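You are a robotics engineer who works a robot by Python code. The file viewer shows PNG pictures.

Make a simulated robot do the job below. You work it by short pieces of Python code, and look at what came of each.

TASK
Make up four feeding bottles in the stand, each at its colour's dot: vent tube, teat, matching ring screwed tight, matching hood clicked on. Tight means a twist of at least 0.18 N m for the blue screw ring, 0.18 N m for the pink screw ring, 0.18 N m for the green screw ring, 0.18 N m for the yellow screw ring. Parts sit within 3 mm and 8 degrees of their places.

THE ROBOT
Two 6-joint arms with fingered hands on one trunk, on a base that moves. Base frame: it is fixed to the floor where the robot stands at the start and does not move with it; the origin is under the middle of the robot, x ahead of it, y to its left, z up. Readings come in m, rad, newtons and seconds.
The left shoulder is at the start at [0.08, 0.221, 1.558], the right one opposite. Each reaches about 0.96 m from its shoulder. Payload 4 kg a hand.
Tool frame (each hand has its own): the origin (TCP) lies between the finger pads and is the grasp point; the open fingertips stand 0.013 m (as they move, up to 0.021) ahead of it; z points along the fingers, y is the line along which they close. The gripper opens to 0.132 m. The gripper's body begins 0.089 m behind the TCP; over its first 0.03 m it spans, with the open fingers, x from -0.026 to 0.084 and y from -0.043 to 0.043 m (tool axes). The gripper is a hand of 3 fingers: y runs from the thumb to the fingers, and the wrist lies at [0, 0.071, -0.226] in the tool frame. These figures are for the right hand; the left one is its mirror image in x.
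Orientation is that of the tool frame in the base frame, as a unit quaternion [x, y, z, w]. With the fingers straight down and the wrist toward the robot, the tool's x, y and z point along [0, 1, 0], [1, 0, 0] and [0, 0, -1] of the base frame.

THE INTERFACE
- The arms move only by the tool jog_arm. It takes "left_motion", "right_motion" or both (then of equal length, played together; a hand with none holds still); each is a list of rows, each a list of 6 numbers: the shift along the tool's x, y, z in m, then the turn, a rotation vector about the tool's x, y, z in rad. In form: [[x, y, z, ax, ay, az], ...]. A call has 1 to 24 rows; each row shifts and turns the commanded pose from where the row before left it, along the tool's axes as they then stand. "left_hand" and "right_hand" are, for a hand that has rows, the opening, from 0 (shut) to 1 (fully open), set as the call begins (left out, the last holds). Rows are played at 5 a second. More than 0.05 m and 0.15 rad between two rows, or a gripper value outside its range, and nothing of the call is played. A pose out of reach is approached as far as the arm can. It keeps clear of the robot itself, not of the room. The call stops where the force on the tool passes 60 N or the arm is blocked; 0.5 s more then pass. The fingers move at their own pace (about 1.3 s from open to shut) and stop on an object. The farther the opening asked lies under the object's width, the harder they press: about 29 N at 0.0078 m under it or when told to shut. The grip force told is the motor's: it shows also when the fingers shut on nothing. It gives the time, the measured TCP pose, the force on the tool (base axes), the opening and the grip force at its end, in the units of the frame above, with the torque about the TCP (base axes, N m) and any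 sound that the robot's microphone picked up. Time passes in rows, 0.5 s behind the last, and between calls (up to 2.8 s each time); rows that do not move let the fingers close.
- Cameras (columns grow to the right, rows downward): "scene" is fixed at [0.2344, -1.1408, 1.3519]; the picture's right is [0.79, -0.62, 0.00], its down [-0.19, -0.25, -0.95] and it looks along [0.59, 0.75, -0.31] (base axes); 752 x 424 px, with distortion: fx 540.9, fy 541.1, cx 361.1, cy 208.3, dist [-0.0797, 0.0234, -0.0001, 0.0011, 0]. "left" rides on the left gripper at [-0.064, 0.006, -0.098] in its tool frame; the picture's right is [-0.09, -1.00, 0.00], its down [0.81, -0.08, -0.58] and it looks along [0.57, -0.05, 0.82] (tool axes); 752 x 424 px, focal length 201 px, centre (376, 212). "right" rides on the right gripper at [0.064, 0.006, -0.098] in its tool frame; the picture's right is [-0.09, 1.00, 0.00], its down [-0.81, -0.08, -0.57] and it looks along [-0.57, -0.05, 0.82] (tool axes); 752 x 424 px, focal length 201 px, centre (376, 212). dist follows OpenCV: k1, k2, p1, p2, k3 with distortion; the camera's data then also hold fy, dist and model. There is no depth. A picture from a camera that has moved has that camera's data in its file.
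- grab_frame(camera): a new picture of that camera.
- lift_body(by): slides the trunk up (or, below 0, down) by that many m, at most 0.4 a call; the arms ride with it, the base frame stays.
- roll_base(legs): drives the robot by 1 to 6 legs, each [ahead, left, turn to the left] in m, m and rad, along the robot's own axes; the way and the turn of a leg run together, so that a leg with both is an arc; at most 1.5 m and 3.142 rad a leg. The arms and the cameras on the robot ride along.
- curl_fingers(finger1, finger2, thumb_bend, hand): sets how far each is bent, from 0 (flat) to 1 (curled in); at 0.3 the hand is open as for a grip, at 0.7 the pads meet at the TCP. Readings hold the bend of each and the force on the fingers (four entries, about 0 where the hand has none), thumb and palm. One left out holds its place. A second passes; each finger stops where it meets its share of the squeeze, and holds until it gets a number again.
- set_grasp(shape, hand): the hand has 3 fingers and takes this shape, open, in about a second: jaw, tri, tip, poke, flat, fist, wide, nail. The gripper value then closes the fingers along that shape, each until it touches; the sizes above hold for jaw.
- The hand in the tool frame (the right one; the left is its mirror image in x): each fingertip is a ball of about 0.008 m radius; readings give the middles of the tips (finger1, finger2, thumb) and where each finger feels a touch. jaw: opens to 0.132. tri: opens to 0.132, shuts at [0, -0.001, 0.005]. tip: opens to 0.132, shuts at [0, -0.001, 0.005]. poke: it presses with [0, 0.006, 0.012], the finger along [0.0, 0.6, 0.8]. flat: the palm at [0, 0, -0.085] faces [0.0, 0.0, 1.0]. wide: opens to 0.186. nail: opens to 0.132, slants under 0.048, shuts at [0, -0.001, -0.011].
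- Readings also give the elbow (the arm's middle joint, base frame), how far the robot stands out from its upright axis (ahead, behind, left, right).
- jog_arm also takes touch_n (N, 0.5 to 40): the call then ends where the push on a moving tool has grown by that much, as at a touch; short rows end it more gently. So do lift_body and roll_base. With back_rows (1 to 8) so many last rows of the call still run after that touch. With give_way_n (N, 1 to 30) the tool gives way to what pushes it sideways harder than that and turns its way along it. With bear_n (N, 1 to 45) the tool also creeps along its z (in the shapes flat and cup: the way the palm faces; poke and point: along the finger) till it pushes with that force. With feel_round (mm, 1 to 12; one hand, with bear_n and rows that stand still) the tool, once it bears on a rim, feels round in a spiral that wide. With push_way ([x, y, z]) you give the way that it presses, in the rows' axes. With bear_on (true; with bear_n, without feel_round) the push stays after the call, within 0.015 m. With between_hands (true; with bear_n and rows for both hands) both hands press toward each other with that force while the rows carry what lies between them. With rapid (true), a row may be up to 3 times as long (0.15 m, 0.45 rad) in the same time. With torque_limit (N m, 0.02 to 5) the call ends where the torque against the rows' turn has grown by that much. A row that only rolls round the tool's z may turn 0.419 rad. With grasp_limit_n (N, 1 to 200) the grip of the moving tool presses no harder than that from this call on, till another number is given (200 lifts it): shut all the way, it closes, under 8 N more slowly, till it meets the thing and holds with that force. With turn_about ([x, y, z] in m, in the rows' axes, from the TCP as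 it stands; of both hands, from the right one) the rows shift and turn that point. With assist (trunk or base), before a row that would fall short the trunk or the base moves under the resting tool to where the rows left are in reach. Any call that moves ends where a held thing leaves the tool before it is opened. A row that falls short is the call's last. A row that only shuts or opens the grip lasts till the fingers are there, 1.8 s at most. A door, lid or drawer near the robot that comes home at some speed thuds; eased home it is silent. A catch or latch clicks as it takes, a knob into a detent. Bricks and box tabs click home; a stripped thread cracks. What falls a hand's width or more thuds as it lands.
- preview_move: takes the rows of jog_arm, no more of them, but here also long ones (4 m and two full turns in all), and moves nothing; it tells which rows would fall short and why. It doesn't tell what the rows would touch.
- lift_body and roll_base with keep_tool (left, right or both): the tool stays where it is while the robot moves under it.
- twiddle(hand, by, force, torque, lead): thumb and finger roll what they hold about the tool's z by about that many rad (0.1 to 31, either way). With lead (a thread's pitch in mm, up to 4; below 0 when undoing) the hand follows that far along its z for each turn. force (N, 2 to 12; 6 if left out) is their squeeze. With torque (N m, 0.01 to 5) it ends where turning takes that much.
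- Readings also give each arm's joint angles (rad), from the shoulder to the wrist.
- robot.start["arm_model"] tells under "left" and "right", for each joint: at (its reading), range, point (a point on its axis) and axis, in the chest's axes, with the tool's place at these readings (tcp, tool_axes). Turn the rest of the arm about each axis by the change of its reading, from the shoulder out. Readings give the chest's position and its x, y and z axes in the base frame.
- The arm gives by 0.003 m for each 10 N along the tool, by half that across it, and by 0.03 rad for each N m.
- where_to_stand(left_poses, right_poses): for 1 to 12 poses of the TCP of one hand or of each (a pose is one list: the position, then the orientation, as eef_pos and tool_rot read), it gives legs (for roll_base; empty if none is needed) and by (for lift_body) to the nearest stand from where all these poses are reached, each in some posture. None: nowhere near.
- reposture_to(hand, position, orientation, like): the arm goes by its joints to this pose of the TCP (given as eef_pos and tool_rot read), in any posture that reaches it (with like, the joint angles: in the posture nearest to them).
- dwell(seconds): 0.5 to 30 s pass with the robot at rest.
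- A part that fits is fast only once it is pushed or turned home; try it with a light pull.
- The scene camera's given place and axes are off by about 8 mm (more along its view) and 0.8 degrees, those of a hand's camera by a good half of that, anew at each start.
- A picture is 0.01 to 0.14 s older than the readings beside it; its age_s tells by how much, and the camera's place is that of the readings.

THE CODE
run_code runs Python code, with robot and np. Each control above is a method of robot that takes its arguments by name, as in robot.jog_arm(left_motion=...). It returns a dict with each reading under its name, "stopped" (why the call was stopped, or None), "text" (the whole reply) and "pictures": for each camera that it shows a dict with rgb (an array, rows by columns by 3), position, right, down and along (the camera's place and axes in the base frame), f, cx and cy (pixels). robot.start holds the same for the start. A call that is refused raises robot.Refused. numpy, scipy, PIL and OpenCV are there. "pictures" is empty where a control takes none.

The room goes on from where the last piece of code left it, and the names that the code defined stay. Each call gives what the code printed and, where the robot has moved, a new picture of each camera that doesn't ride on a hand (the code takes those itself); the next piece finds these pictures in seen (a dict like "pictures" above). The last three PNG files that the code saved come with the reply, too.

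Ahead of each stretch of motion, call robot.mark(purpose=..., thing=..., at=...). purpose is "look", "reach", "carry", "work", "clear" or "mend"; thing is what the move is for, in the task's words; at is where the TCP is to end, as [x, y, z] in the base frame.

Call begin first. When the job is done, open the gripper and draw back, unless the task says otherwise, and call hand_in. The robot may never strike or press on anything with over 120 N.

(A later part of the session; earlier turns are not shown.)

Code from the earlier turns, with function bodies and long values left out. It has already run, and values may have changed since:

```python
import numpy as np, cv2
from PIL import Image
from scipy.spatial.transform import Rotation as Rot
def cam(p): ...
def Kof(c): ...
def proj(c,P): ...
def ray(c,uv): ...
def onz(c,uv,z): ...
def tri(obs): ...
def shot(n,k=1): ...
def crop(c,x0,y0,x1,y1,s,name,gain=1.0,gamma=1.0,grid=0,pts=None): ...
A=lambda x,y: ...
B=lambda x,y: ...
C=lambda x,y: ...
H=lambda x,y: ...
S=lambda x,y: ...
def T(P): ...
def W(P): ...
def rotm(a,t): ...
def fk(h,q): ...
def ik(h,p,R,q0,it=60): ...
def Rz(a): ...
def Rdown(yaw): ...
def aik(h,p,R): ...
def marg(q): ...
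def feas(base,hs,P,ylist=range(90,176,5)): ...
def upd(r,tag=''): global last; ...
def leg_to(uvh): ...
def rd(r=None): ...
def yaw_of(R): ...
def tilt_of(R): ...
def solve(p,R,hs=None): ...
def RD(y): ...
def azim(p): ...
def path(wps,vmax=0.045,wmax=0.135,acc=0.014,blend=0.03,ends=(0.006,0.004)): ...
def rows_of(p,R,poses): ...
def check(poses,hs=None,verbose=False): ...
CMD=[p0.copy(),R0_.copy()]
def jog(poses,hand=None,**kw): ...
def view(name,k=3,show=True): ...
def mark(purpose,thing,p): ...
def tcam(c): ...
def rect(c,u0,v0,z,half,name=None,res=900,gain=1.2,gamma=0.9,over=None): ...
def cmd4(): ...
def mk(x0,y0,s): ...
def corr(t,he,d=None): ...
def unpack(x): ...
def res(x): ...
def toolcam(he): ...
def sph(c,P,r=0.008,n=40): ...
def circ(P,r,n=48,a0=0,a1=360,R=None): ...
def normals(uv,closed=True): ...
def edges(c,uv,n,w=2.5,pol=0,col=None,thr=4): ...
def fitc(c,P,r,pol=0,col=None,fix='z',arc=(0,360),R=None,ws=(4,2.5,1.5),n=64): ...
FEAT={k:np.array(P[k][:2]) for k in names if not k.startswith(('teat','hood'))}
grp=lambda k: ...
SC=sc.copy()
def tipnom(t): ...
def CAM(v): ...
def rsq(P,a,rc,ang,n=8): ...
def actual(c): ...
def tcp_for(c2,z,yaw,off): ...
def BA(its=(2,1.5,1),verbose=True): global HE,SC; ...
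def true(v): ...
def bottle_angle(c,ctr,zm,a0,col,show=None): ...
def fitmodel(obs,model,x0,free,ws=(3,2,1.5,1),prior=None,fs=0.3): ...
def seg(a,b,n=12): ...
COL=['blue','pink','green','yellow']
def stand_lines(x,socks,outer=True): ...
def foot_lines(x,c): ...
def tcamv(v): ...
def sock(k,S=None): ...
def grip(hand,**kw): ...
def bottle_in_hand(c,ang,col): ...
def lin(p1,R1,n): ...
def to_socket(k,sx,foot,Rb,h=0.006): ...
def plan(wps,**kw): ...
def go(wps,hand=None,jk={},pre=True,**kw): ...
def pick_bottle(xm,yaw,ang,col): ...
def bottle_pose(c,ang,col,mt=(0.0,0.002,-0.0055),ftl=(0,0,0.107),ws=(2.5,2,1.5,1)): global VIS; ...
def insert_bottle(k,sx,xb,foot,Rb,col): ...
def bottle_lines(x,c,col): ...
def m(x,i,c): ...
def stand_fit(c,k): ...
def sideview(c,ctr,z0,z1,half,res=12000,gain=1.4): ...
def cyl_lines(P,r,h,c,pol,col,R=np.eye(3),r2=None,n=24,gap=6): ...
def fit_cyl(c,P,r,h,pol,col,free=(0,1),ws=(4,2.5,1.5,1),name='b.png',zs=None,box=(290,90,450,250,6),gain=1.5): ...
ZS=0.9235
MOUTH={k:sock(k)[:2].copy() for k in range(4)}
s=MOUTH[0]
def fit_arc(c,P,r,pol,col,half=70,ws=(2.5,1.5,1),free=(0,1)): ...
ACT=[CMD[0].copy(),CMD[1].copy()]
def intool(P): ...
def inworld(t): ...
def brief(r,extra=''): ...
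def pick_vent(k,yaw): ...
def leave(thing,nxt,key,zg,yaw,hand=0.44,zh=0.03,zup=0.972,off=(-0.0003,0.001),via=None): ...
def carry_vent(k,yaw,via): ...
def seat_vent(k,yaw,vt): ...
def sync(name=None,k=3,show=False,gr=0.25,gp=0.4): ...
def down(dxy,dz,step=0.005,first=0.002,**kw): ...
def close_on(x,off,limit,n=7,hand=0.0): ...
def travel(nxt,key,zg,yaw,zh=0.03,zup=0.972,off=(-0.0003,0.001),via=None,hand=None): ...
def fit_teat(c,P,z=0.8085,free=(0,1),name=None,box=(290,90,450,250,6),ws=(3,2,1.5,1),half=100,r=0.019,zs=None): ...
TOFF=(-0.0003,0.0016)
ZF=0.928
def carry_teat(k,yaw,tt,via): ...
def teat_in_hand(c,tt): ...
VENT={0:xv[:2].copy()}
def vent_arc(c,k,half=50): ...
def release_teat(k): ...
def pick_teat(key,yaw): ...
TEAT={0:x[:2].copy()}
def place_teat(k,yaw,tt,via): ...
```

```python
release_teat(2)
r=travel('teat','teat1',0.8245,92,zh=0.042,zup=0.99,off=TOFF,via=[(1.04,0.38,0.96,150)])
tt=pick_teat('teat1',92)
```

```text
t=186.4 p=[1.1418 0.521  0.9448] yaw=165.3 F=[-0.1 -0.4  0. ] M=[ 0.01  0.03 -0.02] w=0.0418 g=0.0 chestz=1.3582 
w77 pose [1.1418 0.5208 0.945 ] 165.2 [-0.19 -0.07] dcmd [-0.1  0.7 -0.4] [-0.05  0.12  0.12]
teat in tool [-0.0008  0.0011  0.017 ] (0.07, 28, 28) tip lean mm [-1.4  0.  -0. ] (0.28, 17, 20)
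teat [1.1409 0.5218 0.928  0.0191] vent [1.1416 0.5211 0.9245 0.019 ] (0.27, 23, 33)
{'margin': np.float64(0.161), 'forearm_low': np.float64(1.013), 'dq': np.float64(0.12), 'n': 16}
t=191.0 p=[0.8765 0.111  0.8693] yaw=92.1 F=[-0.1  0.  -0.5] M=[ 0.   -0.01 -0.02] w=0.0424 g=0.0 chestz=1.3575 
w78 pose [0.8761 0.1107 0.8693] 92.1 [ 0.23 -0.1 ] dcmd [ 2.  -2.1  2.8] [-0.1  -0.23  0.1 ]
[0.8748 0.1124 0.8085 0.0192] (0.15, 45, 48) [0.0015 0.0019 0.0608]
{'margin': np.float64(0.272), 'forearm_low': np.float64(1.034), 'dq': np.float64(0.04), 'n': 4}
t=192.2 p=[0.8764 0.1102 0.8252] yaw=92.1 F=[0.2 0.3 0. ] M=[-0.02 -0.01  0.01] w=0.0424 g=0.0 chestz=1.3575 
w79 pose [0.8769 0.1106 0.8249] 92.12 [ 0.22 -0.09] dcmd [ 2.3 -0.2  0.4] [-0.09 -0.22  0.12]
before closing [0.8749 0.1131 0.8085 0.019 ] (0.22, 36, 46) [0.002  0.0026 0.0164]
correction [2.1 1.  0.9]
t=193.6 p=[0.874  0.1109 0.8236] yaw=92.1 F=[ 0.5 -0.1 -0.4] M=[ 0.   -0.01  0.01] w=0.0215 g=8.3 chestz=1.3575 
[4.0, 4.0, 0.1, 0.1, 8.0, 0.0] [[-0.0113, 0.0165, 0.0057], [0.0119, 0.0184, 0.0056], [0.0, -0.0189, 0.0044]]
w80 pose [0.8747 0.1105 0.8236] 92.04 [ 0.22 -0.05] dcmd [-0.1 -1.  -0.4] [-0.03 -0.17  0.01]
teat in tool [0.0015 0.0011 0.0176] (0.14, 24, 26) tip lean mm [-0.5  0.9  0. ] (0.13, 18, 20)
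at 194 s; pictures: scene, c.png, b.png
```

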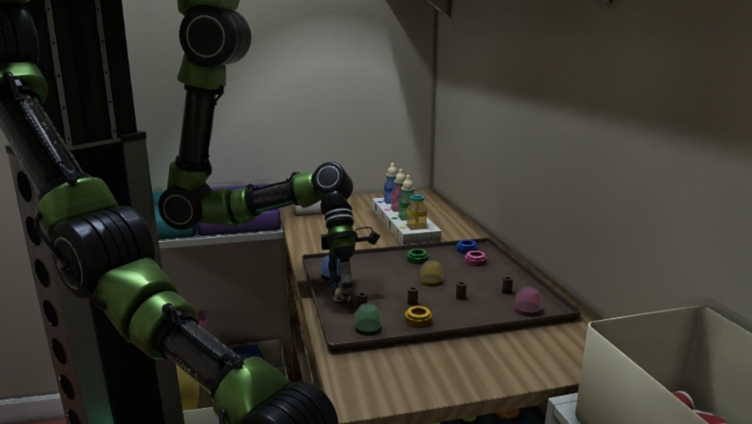

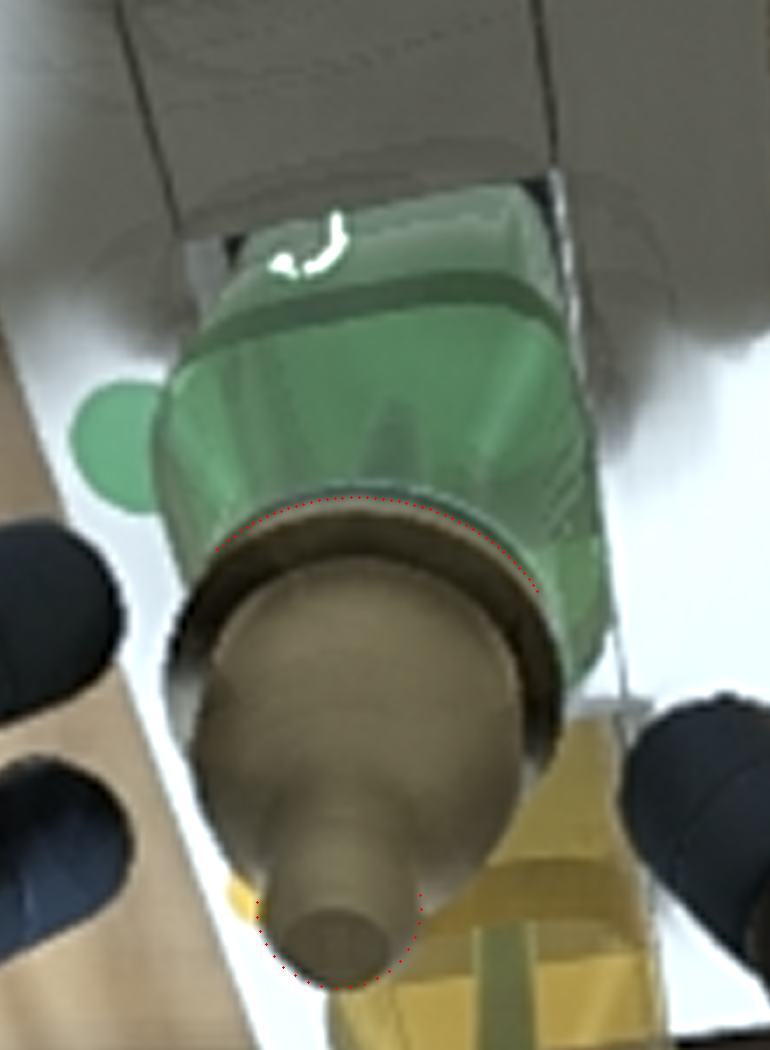

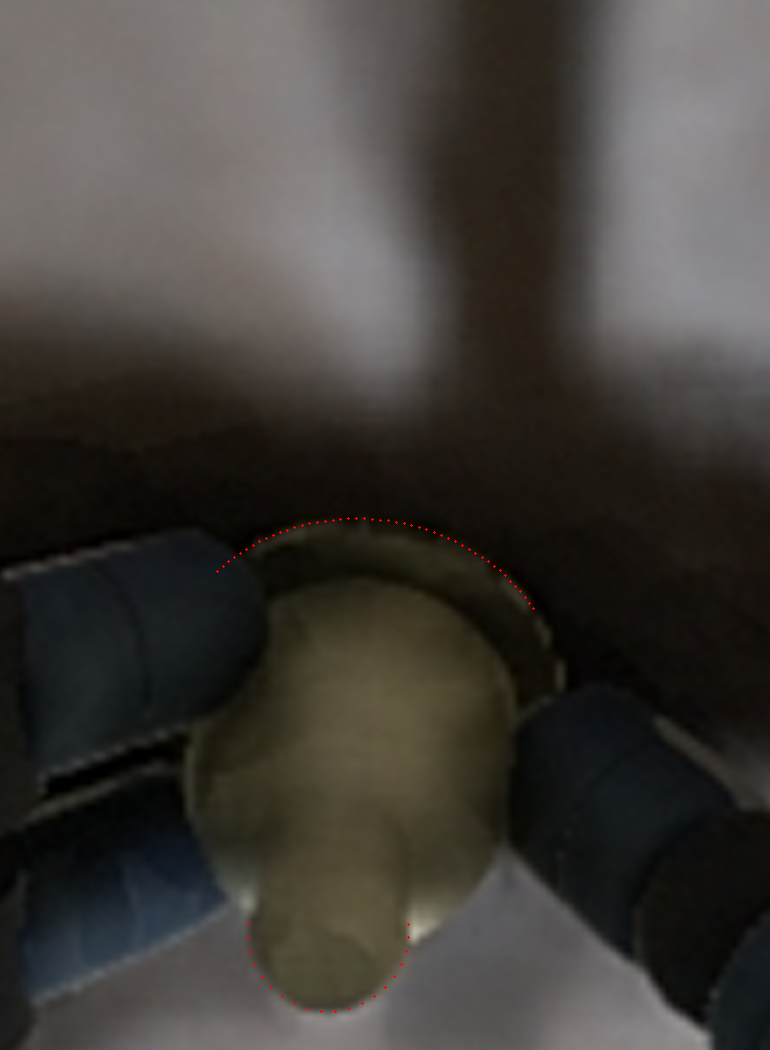

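```python
x=place_teat(3,160,np.array([0.0009,0.0013,0.0176]),[0.895,(1.06,0.33,0.972,145)])
```

```text
{'margin': np.float64(0.171), 'forearm_low': np.float64(1.007), 'dq': np.float64(0.13), 'n': 15}
t=198.0 p=[1.1416 0.4349 0.9566] yaw=159.9 F=[-0.2 -0.3 -0.3] M=[ 0.   -0.01  0.  ] w=0.0215 g=8.0 chestz=1.3575 
w81 pose [1.1416 0.4356 0.9565] 159.93 [-0.32  0.03] dcmd [-2.8 -0.8 -1.1] [ 0.03  0.32 -0.07]
teat in tool [0.0012 0.0008 0.0176] (0.09, 33, 33) tip lean mm [-0.3  0.6  0. ] (0.32, 13, 20)
vent [1.144  0.4367 0.928  0.019 ] (0.17, 30, 32)
error [  3.4   2.4 -10.9]
{'margin': np.float64(0.403), 'forearm_low': np.float64(1.024), 'dq': 0, 'n': 1}
t=198.7 p=[1.1427 0.4382 0.9523] yaw=160.1 F=[-0.5 -0.1  0.4] M=[-0.01  0.   -0.01] w=0.0213 g=8.0 chestz=1.3575 
w82 pose [1.1432 0.4384 0.9524] 160.0 [-0.02 -0.05] dcmd [-1.7  0.3 -1.1] [-0.05  0.02  0.  ]
teat in tool [0.0013 0.0006 0.0176] (0.06, 31, 31) tip lean mm [0.8 0.1 0. ] (0.58, 9, 18)
vent [1.1432 0.4373 0.928  0.019 ] (0.17, 35, 36)
error [ 0.8  0.5 -6.9]
t=199.8 p=[1.144  0.438  0.9448] yaw=160.1 F=[-0.6  0.1 -0.3] M=[-0.01 -0.03  0.02] w=0.0215 g=8.5 chestz=1.3575 
w83 pose [1.1438 0.4379 0.9444] 160.03 [-0.02 -0.06] dcmd [-0.3 -0.9 -1. ] [-0.05  0.01  0.03]
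teat in tool [0.0016 0.0007 0.0176] (0.05, 26, 26) tip lean mm [-0.4  0.6 -0. ] (0.3, 15, 20)
teat underside [1.1425 0.4367 0.9268 0.0191] vent [1.144  0.4367] mouth [1.1422 0.4373]
at 200 s; pictures: scene, a.png, b.png
```

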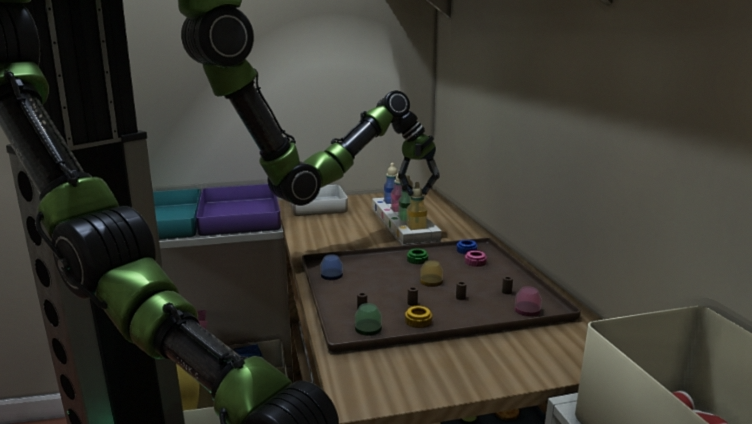

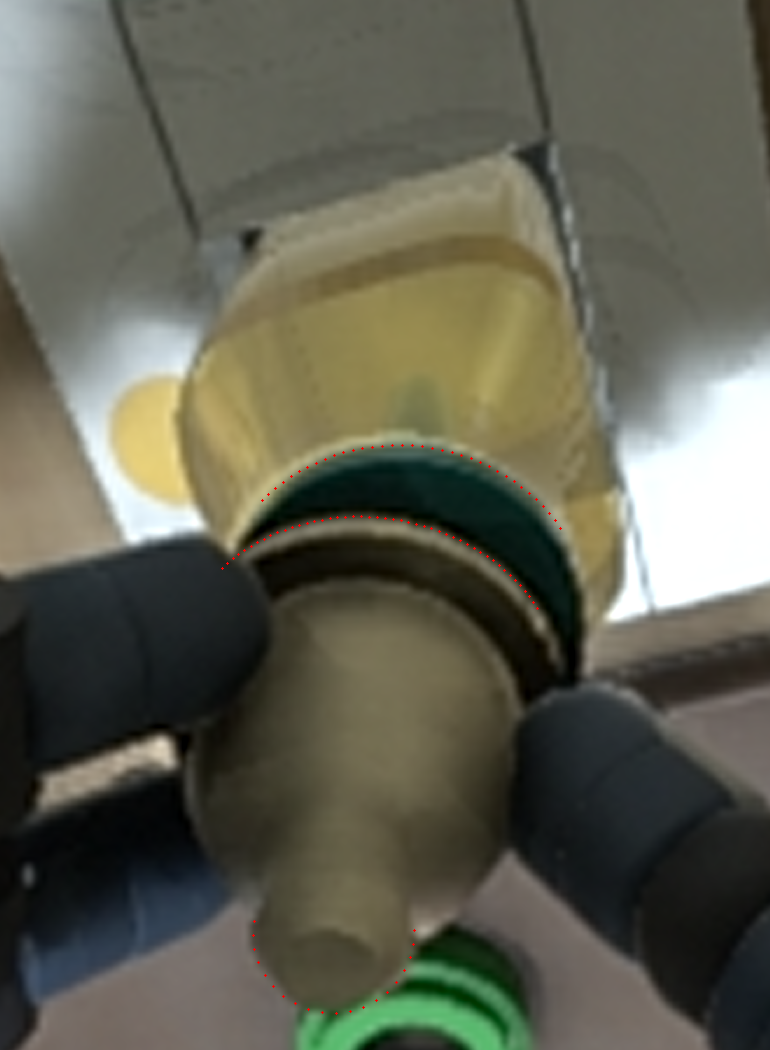

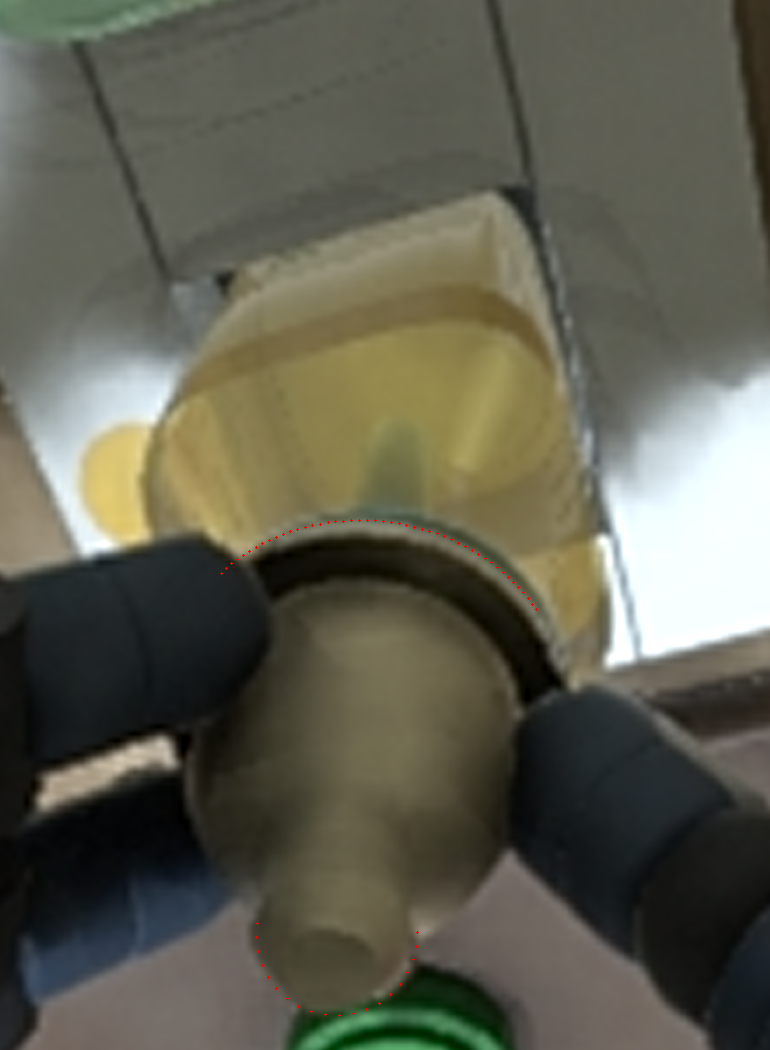

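```python
def ring_lines(x,c,half=70,parts=(0,1,2,3)):
    u,v,zt,rh,rs,zs,ro,zb=x; d=c['position']-np.array([u,v,zt]); a=np.degrees(np.arctan2(d[1],d[0])); L=[]
    L.append((circ([u,v,zt],rh,40),[[u,v,zt]],-1,None))
    L.append((circ([u,v,zt],rs,24,a-half,a+half),[[u,v,zt]],1,None))
    L.append((circ([u,v,zs],ro,24,a-half,a+half),[[u,v,zs]],1,None))
    L.append((circ([u,v,zb],ro,24,a-half,a+half),[[u,v,zb]],0,None))
    return [L[i] for i in parts]
for v,k in(('v4','ring_green'),('v2','ring_green'),('w53','ring_blue'),('v3','ring_green')):
    c=CAM(v); x,q=fitmodel([c],lambda x,i,c:ring_lines(x,c,80),[*FEAT[k],0.829,0.015,0.023,0.822,0.027,0.806],[0,1,3,4,5,6,7],ws=(2,1.5,1)); print(v,x,q)
    if v=='v4': crop(c,90,55,205,150,10,'a.png',1.8,0.7,pts=np.vstack([proj(c,l[0]) for l in ring_lines(x,c,80)]))
for hs in(1.357,1.42,1.47,1.52):
    o=[]
    for k in range(4):
        ok=[y for y in range(60,230,2) if (s:=solve(np.r_[MOUTH[k],0.927],RD(y),hs)) and marg(s[0]).min()>0.06 and s[0][2]>0.4 and s[0][5]>0]
        o.append((min(ok),max(ok)) if ok else None)
    print(hs,o)
```

```text
v4 [1.0995 0.2825 0.829  0.0152 0.0235 0.8217 0.0265 0.806 ] (0.09, 104, 107)
v2 [1.0993 0.2824 0.829  0.0152 0.0233 0.8216 0.0265 0.8063] (0.09, 103, 107)
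w53 [1.2441 0.3146 0.829  0.015  0.0224 0.8214 0.0267 0.8068] (0.09, 108, 110)
v3 [1.0995 0.2826 0.829  0.0152 0.023  0.8216 0.0266 0.8064] (0.11, 99, 108)
1.357 [(112, 210), (114, 204), (116, 196), (114, 188)]
1.42 [(130, 212), (92, 204), (102, 196), (102, 188)]
1.47 [(148, 212), (98, 206), (86, 198), (88, 190)]
1.52 [(172, 214), (122, 206), (76, 198), (68, 190)]
at 200 s; pictures: a.png
```

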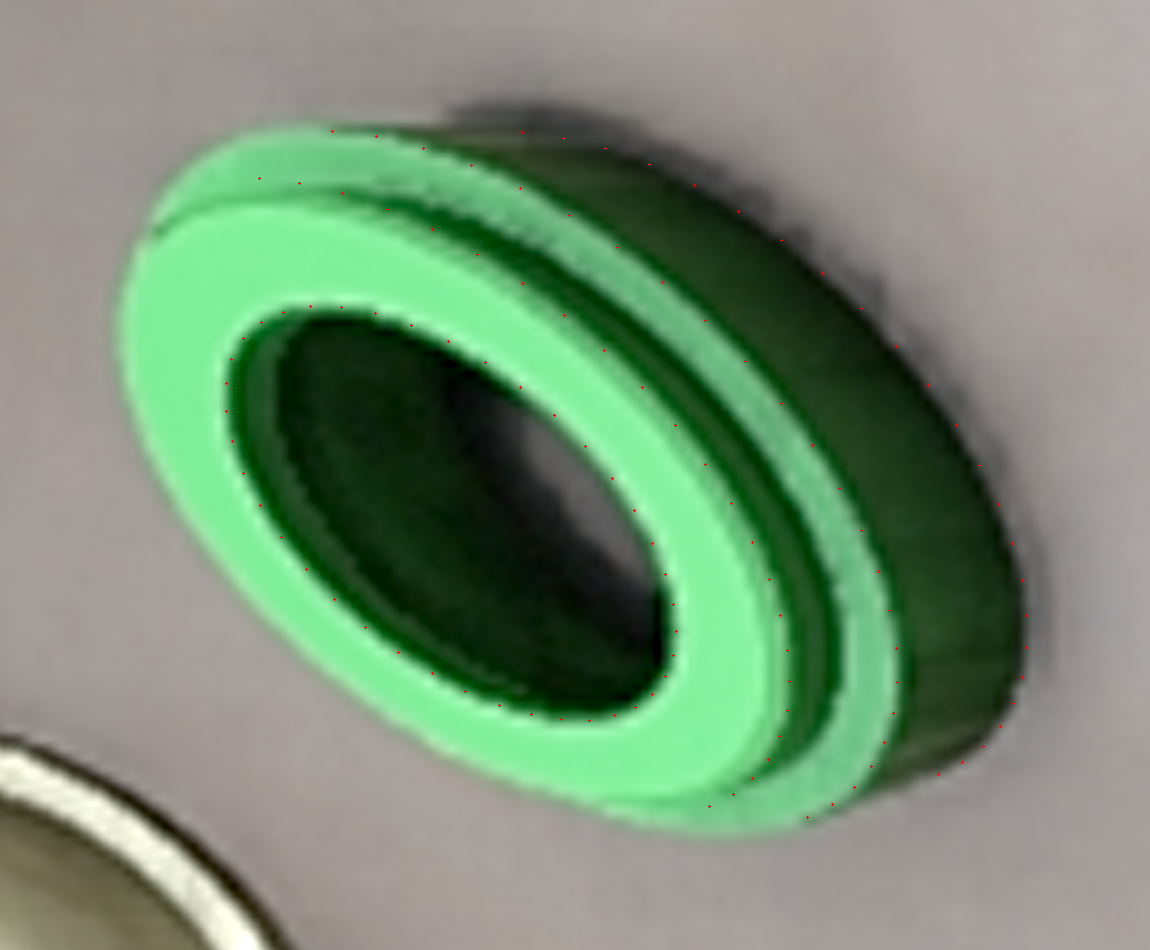

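```python
print('tray left rim',onz(CAM('w53'),H(900,330),0.806),onz(CAM('v4'),H(52,100),0.806))
release_teat(3)
ROFF=(-0.0002,0.001)
RG=[0.829,0.0152,0.023,0.8216,0.0265,0.806]
def ring_model(x,c,half=60,parts=(0,1,2)):
    u,v,zt=x[:3]; return ring_lines([u,v,zt,0.0152,0.0231,zt-0.0074,0.0265,zt-0.023],c,half,parts)
def fit_ring(c,P,free=(0,1),name='b.png',parts=(0,1,2),box=(290,90,450,250,6),ws=(3,2,1.5,1),gain=1.5):
    x,q=fitmodel([c],lambda x,i,c:[(l[0],l[1],0 if j else l[2],l[3]) for j,l in enumerate(ring_model(x,c,60,parts))],np.array(P[:3],float),list(free),ws=ws)
    if name: crop(c,*box,name,gain,0.85,pts=np.vstack([proj(c,l[0]) for l in ring_model(x,c,60,(0,1,2,3))]))
    return x,q
r=travel('blue screw ring','ring_blue',0.8215,163,zh=0.035,zup=0.992,off=ROFF,via=[(1.215,0.345,0.96,162)],hand=None)
c=sync(show='a.png'); xm,q=fit_ring(c,[*FEAT['ring_blue'],0.829]); print(xm,q,intool(xm))
```

```text
tray left rim [1.2504 0.3454 0.806 ] [1.0595 0.366  0.806 ]
t=201.1 p=[1.144  0.4381 0.9447] yaw=160.1 F=[-0.3  0.4 -0.2] M=[ 0.01  0.02 -0.01] w=0.0432 g=0.0 chestz=1.3575 
w84 pose [1.1438 0.4381 0.9444] 160.03 [ 0.03 -0.02] dcmd [-0.1 -0.4 -0.6] [ 0.01 -0.04  0.02]
teat in tool [0.001  0.0009 0.0164] (0.05, 29, 29) tip lean mm [-1.1 -0.2  0. ] (0.4, 12, 20)
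teat [1.1427 0.4374 0.928  0.0191] vent [1.1433 0.4367 0.9245 0.019 ] (0.26, 23, 35)
{'margin': np.float64(0.318), 'forearm_low': np.float64(1.025), 'dq': np.float64(0.11), 'n': 9}
t=203.4 p=[1.2448 0.3143 0.8561] yaw=162.9 F=[ 0.7  0.1 -0.2] M=[0.01 0.03 0.  ] w=0.0437 g=0.1 chestz=1.3575 
w85 pose [1.2451 0.3145 0.8561] 162.87 [0.05 0.3 ] dcmd [-1.7  0.2 -0.4] [ 0.3  -0.05 -0.13]
[1.2445 0.3148 0.829 ] (0.27, 58, 87) [-0.      0.0006  0.0271]
at 203 s; pictures: scene, c.png, a.png, b.png
```

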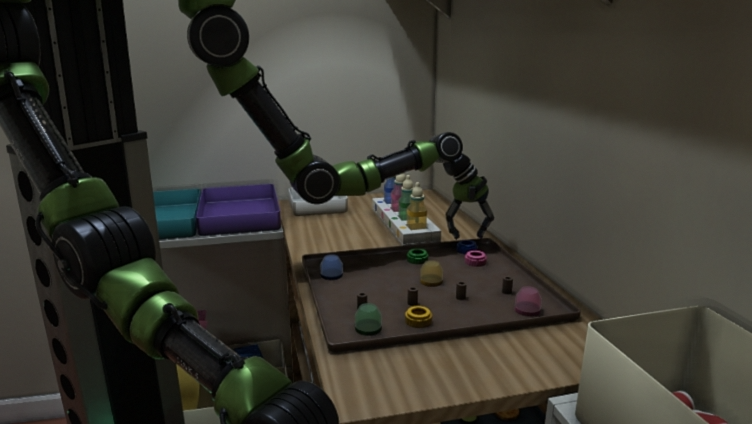

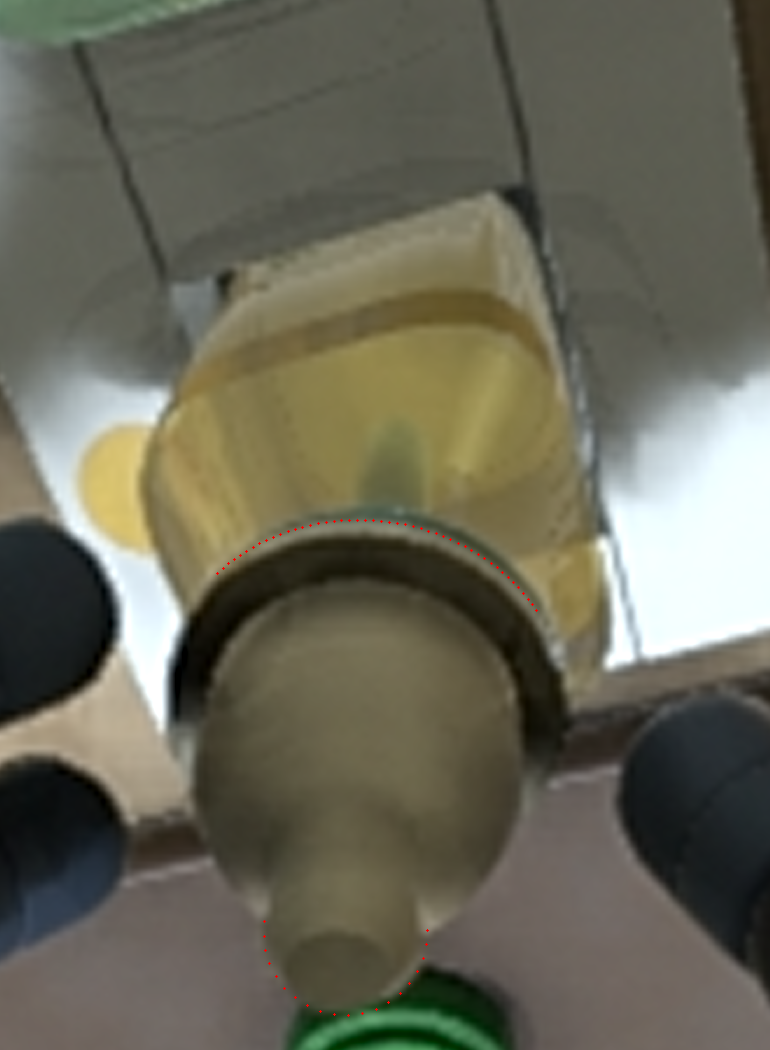

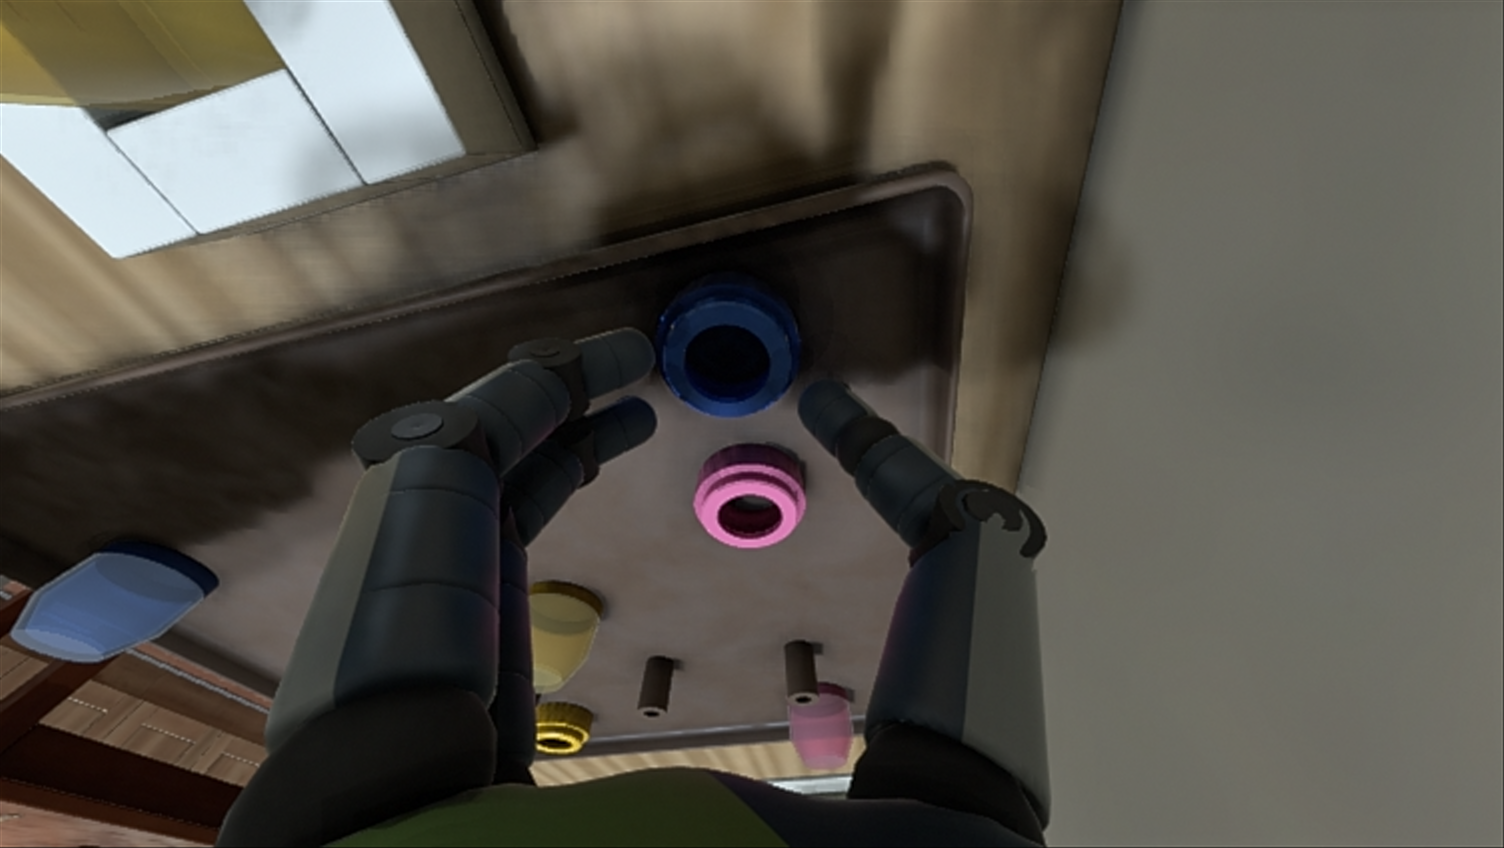

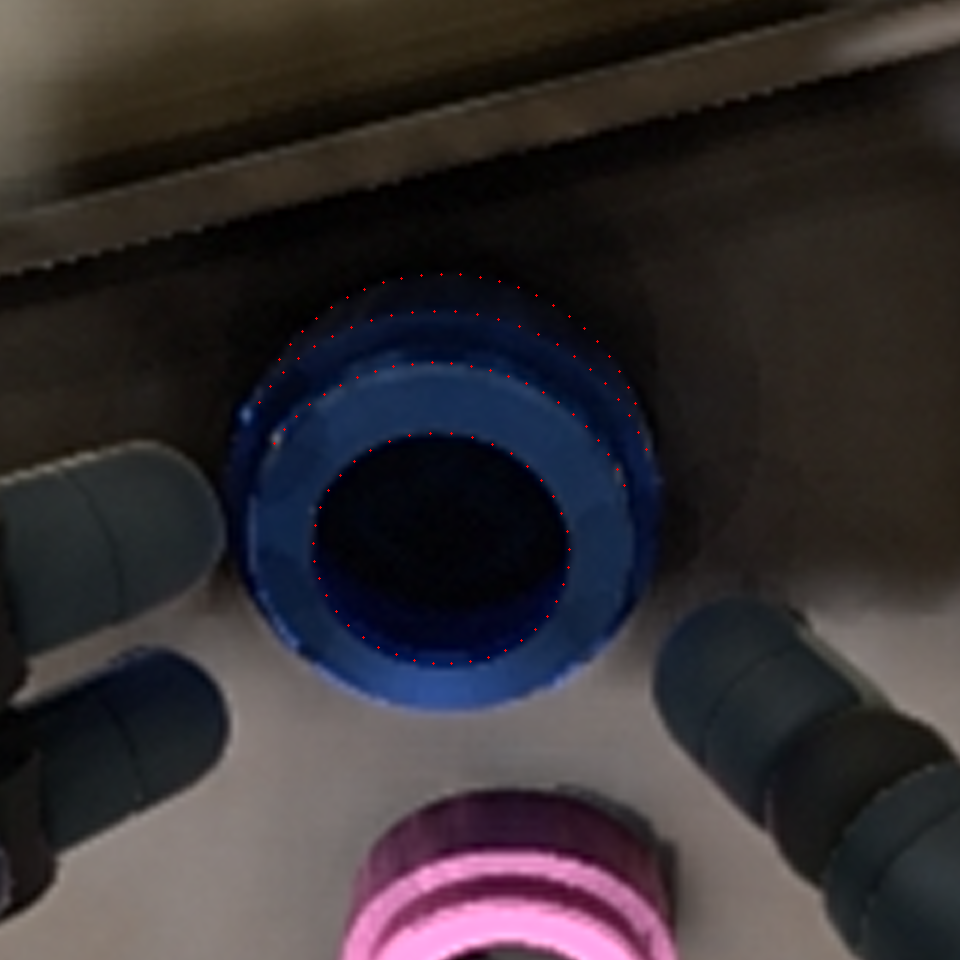

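```python
def pick_ring(xm,yaw,hand=None,limit=10):
    g=tcp_for(xm,0.822,yaw,ROFF); p=CMD[0].copy(); R=RD(yaw)
    zs=[0.05,0.15,0.35,0.65,0.9,1.0] if hand else [0.25,0.6,0.88,1.0]
    ps=[(np.array([*(p[:2]+(np.array(g[:2])-p[:2])*min(1,2*t+0.3)),p[2]+(g[2]-p[2])*t]),R) for t in zs]; print(check(ps))
    r=jog(ps,hand=hand)
    c=sync(); x,q=fit_ring(c,xm); print('before closing',x,q,intool(x))
    r=close_on(x,(*ROFF,-0.0072),limit,n=6); assert r['left_grip_force']>5 and 0.043<r['left_grip_width']<0.053
    c=sync(); x,q=fit_ring(c,inworld([*ROFF,ACT[0][2]-0.8295]),free=(0,1,2),ws=(2.5,1.5,1)); print('held',x,q,intool(x)); return intool(x)
rt=pick_ring(xm,163,hand=0.5)
```

```text
{'margin': np.float64(0.332), 'forearm_low': np.float64(1.037), 'dq': np.float64(0.03), 'n': 6}
t=205.0 p=[1.2475 0.3155 0.8219] yaw=162.9 F=[ 0.8 -0.4  0.5] M=[0.02 0.01 0.  ] w=0.0656 g=0.0 chestz=1.3575 
w86 pose [1.2474 0.3147 0.822 ] 162.84 [0.1  0.34] dcmd [2.  0.4 0. ] [ 0.34 -0.1  -0.16]
before closing [1.2455 0.3149 0.829 ] (0.22, 56, 82) [ 0.0004  0.0019 -0.007 ]
correction [0.6 0.9 0.2]
t=207.0 p=[1.2475 0.3155 0.8217] yaw=162.9 F=[-0.   0.3  0.1] M=[ 0.03 -0.01  0.03] w=0.0466 g=9.6 chestz=1.3575 
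[4.4, 4.8, 0.0, 0.1, 9.3, 0.0] [[-0.012, 0.0307, 0.0048], [0.0127, 0.0323, 0.005], [-0.0006, -0.0313, 0.004]]
w87 pose [1.2474 0.3147 0.8218] 162.83 [0.15 0.31] dcmd [1.  0.3 0. ] [ 0.22 -0.13 -0.12]
held [1.247  0.3155 0.8314] (0.2, 81, 85) [-0.0007  0.0006 -0.0095]
at 207 s; pictures: scene, b.png
```

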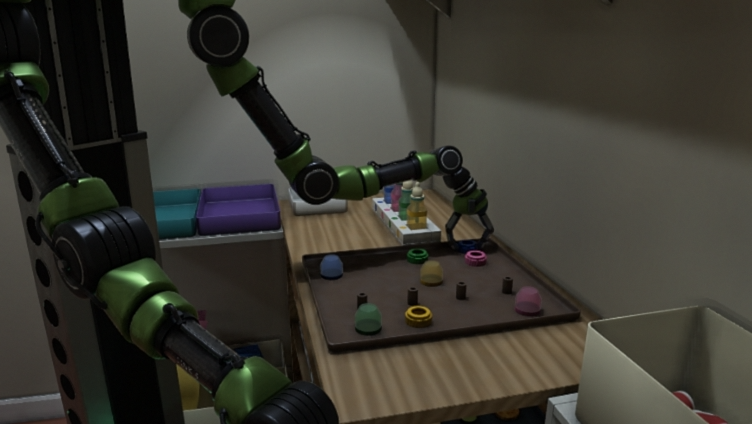

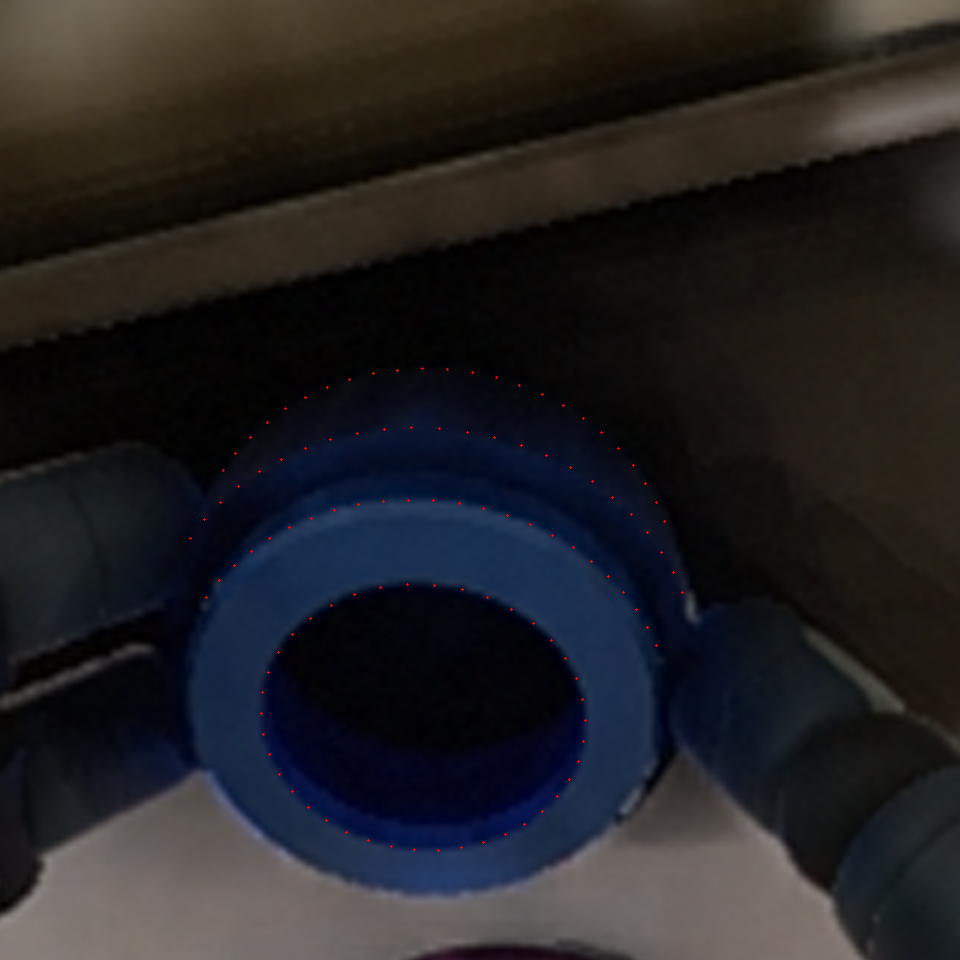

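```python
def ring_pose(c,rt):
    P=inworld(rt)
    def m(x,i,c):
        R=Rot.from_rotvec([x[3],x[4],0]).as_matrix(); o=x[:3]; d=c['position']-o; a=np.degrees(np.arctan2(d[1],d[0])); f=lambda r,dz,n,a0,a1:circ(o-R[:,2]*dz,r,n,a0,a1,R=R)
        return [(f(0.0152,0,40,0,360),[o],0,None),(f(0.0231,0,24,a-70,a+70),[o],0,None),(f(0.0231,0,20,a+125,a+235),[o],0,None),(f(0.0265,0.0074,24,a-55,a+55),[o],0,None),(f(0.0265,0.023,24,a-50,a+50),[o-[0,0,0.023]],0,None)]
    x,q=fitmodel([c],m,[*P,0,0],[0,1,2,3,4],ws=(2.5,1.5,1)); R=Rot.from_rotvec([x[3],x[4],0]).as_matrix(); bot=x[:3]-0.023*R[:,2]
    print('ring top',x[:3],'tool',intool(x),'bottom',bot,'tilt',np.degrees(x[3:]).round(1),q); return x,bot,np.vstack([proj(c,l[0]) for l in m(x,0,c)])
def body_fit(c,k,ang=0.8,free=(0,1,5)):
    global VIS; VIS={}
    m=lambda x,i,c:bottle_lines(x,c,None)[1:3]
    x,q=fitmodel([c],m,[*MOUTH[k],ZS,0,0,ang],list(free),ws=(3,2,1.5,1)); print('bottle by its band',x[:2],x[5].round(1),q); return x,np.vstack([proj(c,l[0]) for l in m(x,0,c)])
def carry_ring(k,yaw,rt,via):
    p=CMD[0]; y0=yaw_of(CMD[1]); ctr=0.5*(MOUTH[k]+TEAT[k]); zb=0.023+rt[2]; g=tcp_for(ctr,0.965+zb,yaw,rt[:2])
    mark('carry','%s screw ring onto its bottle'%COL[k],(g[0],g[1],0.93))
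    r=go([(p[0],p[1],via[0],y0)]+via[1:]+[(g[0],g[1],1.002,yaw),g],blend=[0.035]+[0.05]*(len(via)-1)+[0.014])
    c=sync(); x,bot,u1=ring_pose(c,rt); xt,q=fit_arc(c,[*TEAT[k],ZF],0.0191,1,None,half=45,ws=(2,1.5,1)); print('teat',xt,q,'was',TEAT[k],'mouth',MOUTH[k]); xb,u2=body_fit(c,k)
    crop(c,300,85,430,245,7,'b.png',1.3,0.85,pts=np.vstack([u1,u2,proj(c,circ(xt[:3],xt[3]))])); return x,bot,xt,xb
x,bot,xt,xb=carry_ring(0,205,np.array([-0.0002,0.0007,-0.0085]),[0.92,(1.225,0.46,0.995,178)])
```

```text
{'margin': np.float64(0.143), 'forearm_low': np.float64(1.038), 'dq': np.float64(0.1), 'n': 15}
t=210.5 p=[1.138  0.6924 0.9788] yaw=205.1 F=[-0.1  0.4 -0.1] M=[ 0.04 -0.01  0.01] w=0.0469 g=9.8 chestz=1.3584 
w88 pose [1.1382 0.6919 0.9792] 205.06 [-0.09 -0.04] dcmd [-1.3  2.4 -0.3] [-0.04  0.09  0.06]
ring top [1.1378 0.6913 0.9859] tool [ 0.0004  0.0007 -0.0067] bottom [1.138  0.6915 0.9629] tilt [ 0.7 -0.5] (0.21, 94, 111)
teat [1.1363 0.6881 0.928  0.0191] (0.33, 13, 18) was [1.138  0.6889] mouth [1.1395 0.6899]
bottle by its band [1.1386 0.6901] 1.5 (0.14, 30, 33)
at 210 s; pictures: scene, b.png
```

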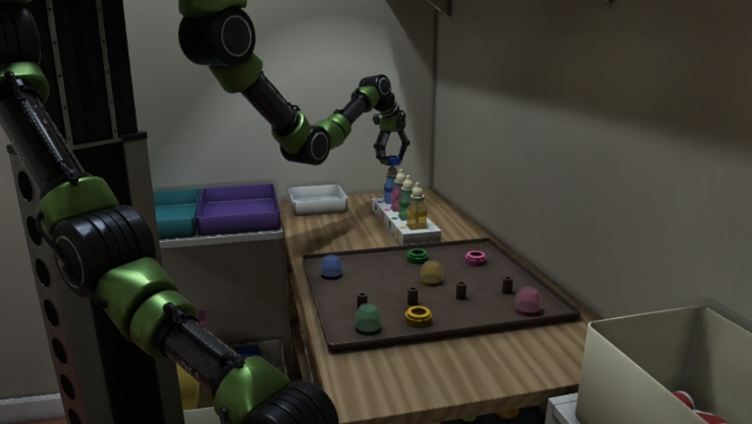

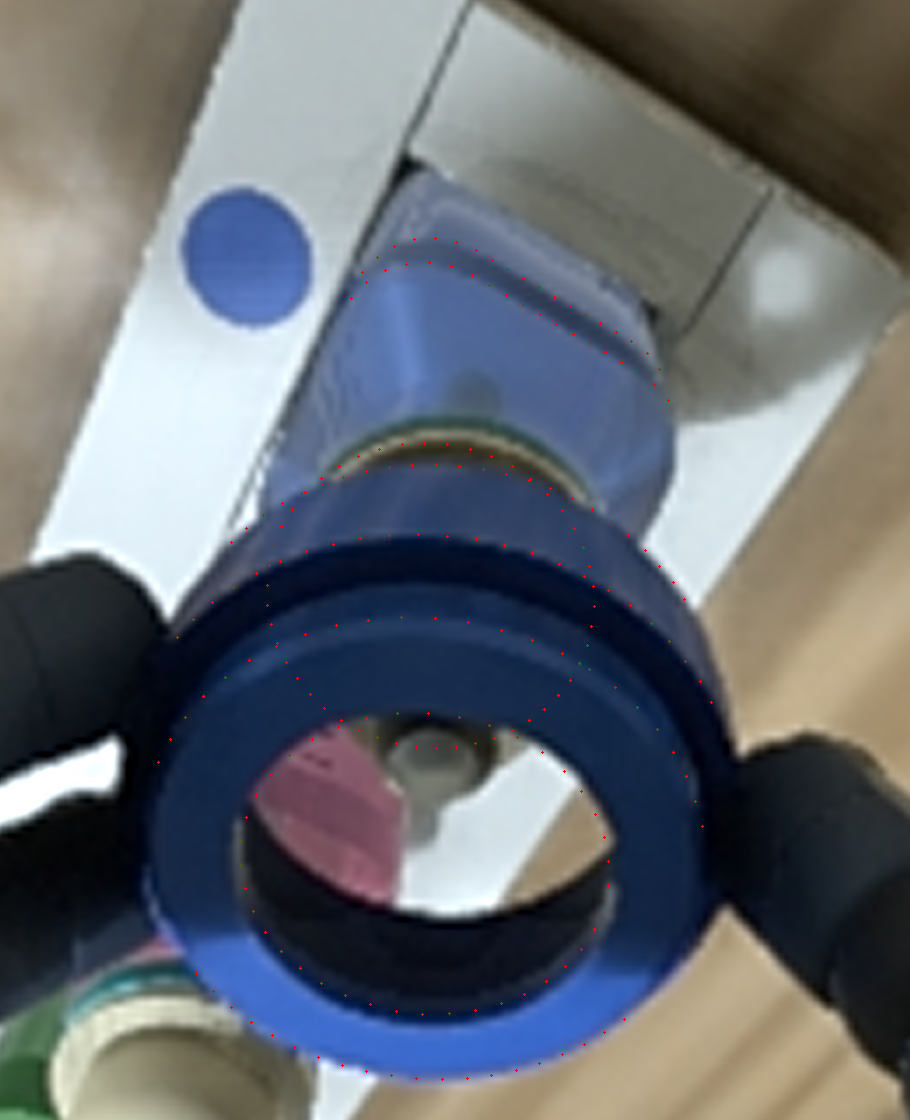

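```python
c=CAM('w88'); d=c['position']-bot; a=np.degrees(np.arctan2(d[1],d[0]))
xs,q=fitmodel([c],lambda y,i,c:[(circ(bot,y[0],24,a+140,a+220),[bot],1,None)],[0.021],[0],ws=(4,2.5,1.5)); print('skirt inner radius',xs,q)
rt=intool(x); rb=intool(bot)
def ring_lower(k,yaw,rb,xb):
    ctr=xb[:2]+0.4*(TEAT[k]-MOUTH[k])
    r=go([tcp_for(ctr,0.937+rb[2],yaw,rb[:2])])
    c=sync(); x,bot,u1=ring_pose(c,rb-[0,0,0.023]); xb,u2=body_fit(c,k); e=xb[:2]+0.4*(TEAT[k]-MOUTH[k])-bot[:2]; print('error',e*1000)
    crop(c,300,85,430,245,7,'b.png',1.3,0.85,pts=np.vstack([u1,u2])); return x,bot,e
x,bot,e=ring_lower(0,205,rb,xb)
```

```text
skirt inner radius [0.021] (0.11, 24, 24)
{'margin': np.float64(0.156), 'forearm_low': np.float64(1.086), 'dq': np.float64(0.03), 'n': 3}
t=211.5 p=[1.1389 0.6887 0.951 ] yaw=205.1 F=[0.5 0.1 0. ] M=[-0.03 -0.    0.01] w=0.0469 g=10.6 chestz=1.3584 
w89 pose [1.1389 0.689  0.9518] 205.06 [-0.06 -0.04] dcmd [ 0.7 -1.1 -1.5] [-0.04  0.06  0.06]
ring top [1.1385 0.6883 0.9586] tool [ 0.0004  0.0007 -0.0069] bottom [1.1386 0.6885 0.9356] tilt [ 0.5 -0.3] (0.2, 99, 113)
bottle by its band [1.1404 0.6891] 1.4 (0.17, 32, 35)
error [1.2235 0.1942]
at 211 s; pictures: scene, b.png
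```

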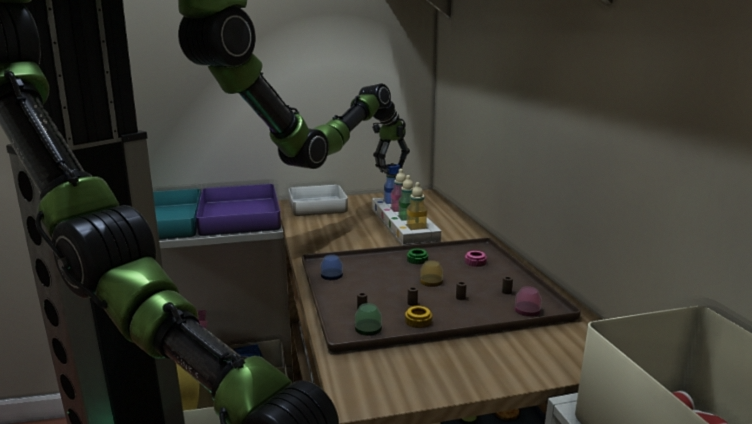

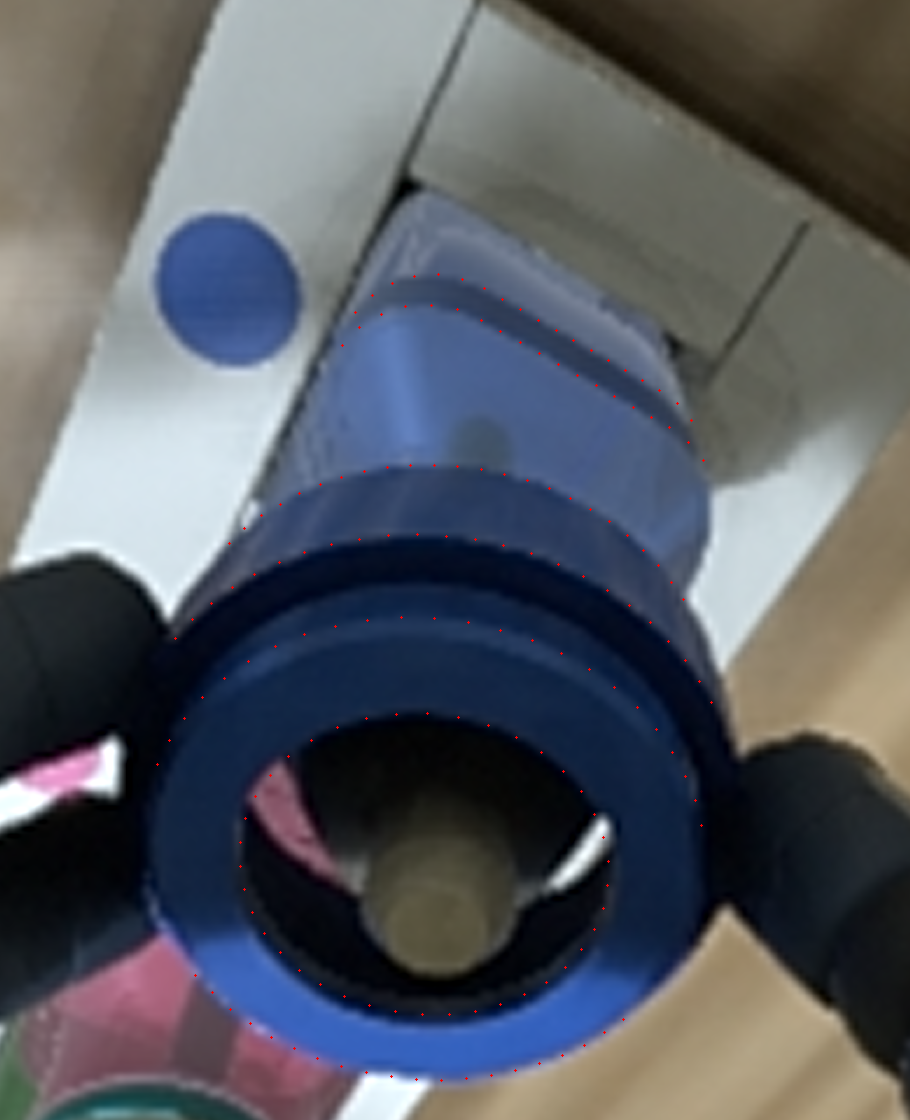

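```python
def nipple(c,P):
    top=np.array([P[0],P[1],ZF+0.036]); st={}
    def m(y,i,c):
        S_=sph(c,y[:3],0.0061,36); uv=proj(c,S_); ctr=proj(c,y[:3])[0]; o=st.setdefault('o',np.argsort(np.arctan2(uv[:,0]-ctr[0],uv[:,1]-ctr[1])))
        return [(S_[o[7:29]],[y[:3]],1,None)]
    return fitmodel([c],m,top,[0,1],ws=(4,3,2,1.5))
c=CAM('w89'); xn,q=nipple(c,TEAT[0]); print('nipple',xn,q,(xn-bot)[:2]*1000)
r=down((0.0008,0.0002),0.028,step=0.004,first=0.002,touch_n=3)
c=sync(); x,bot,u1=ring_pose(c,rt); xb,u2=body_fit(c,0); print(nipple(c,TEAT[0]))
crop(c,300,85,430,245,7,'b.png',1.5,0.8,pts=np.vstack([u1,u2]))
Image.fromarray(sideview(corr(tcam(shot('scene',4)),SC),MOUTH[0],0.88,0.98,0.06,8000)).save('c.png')
```

```text
nipple [1.1391 0.6906 0.964 ] (0.17, 16, 19) [0.5083 2.0617]
t=213.0 p=[1.1402 0.6878 0.9435] yaw=205.1 F=[-0.4  0.1 -0.2] M=[0.   0.   0.03] w=0.0469 g=10.2 chestz=1.3583 
   | stopped in row 5 (left hand): the force on the tool changed by as much as was asked; the commanded pose now lies on the row's line, as far along as the tool got
w90 pose [1.1402 0.6882 0.9429] 205.08 [-0.05  0.03] dcmd [ 0.5 -1.  19.2] [0.04 0.04 0.06]
ring top [1.1401 0.6873 0.9499] tool [ 0.0008  0.0005 -0.0069] bottom [1.1397 0.6881 0.9269] tilt [2.1 0.9] (0.19, 101, 115)
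bottle by its band [1.1398 0.6891] 1.5 (0.13, 30, 36)
(array([1.1394, 0.6881, 0.964 ]), (0.51, 8, 17))
at 213 s; pictures: scene, b.png, c.png
```

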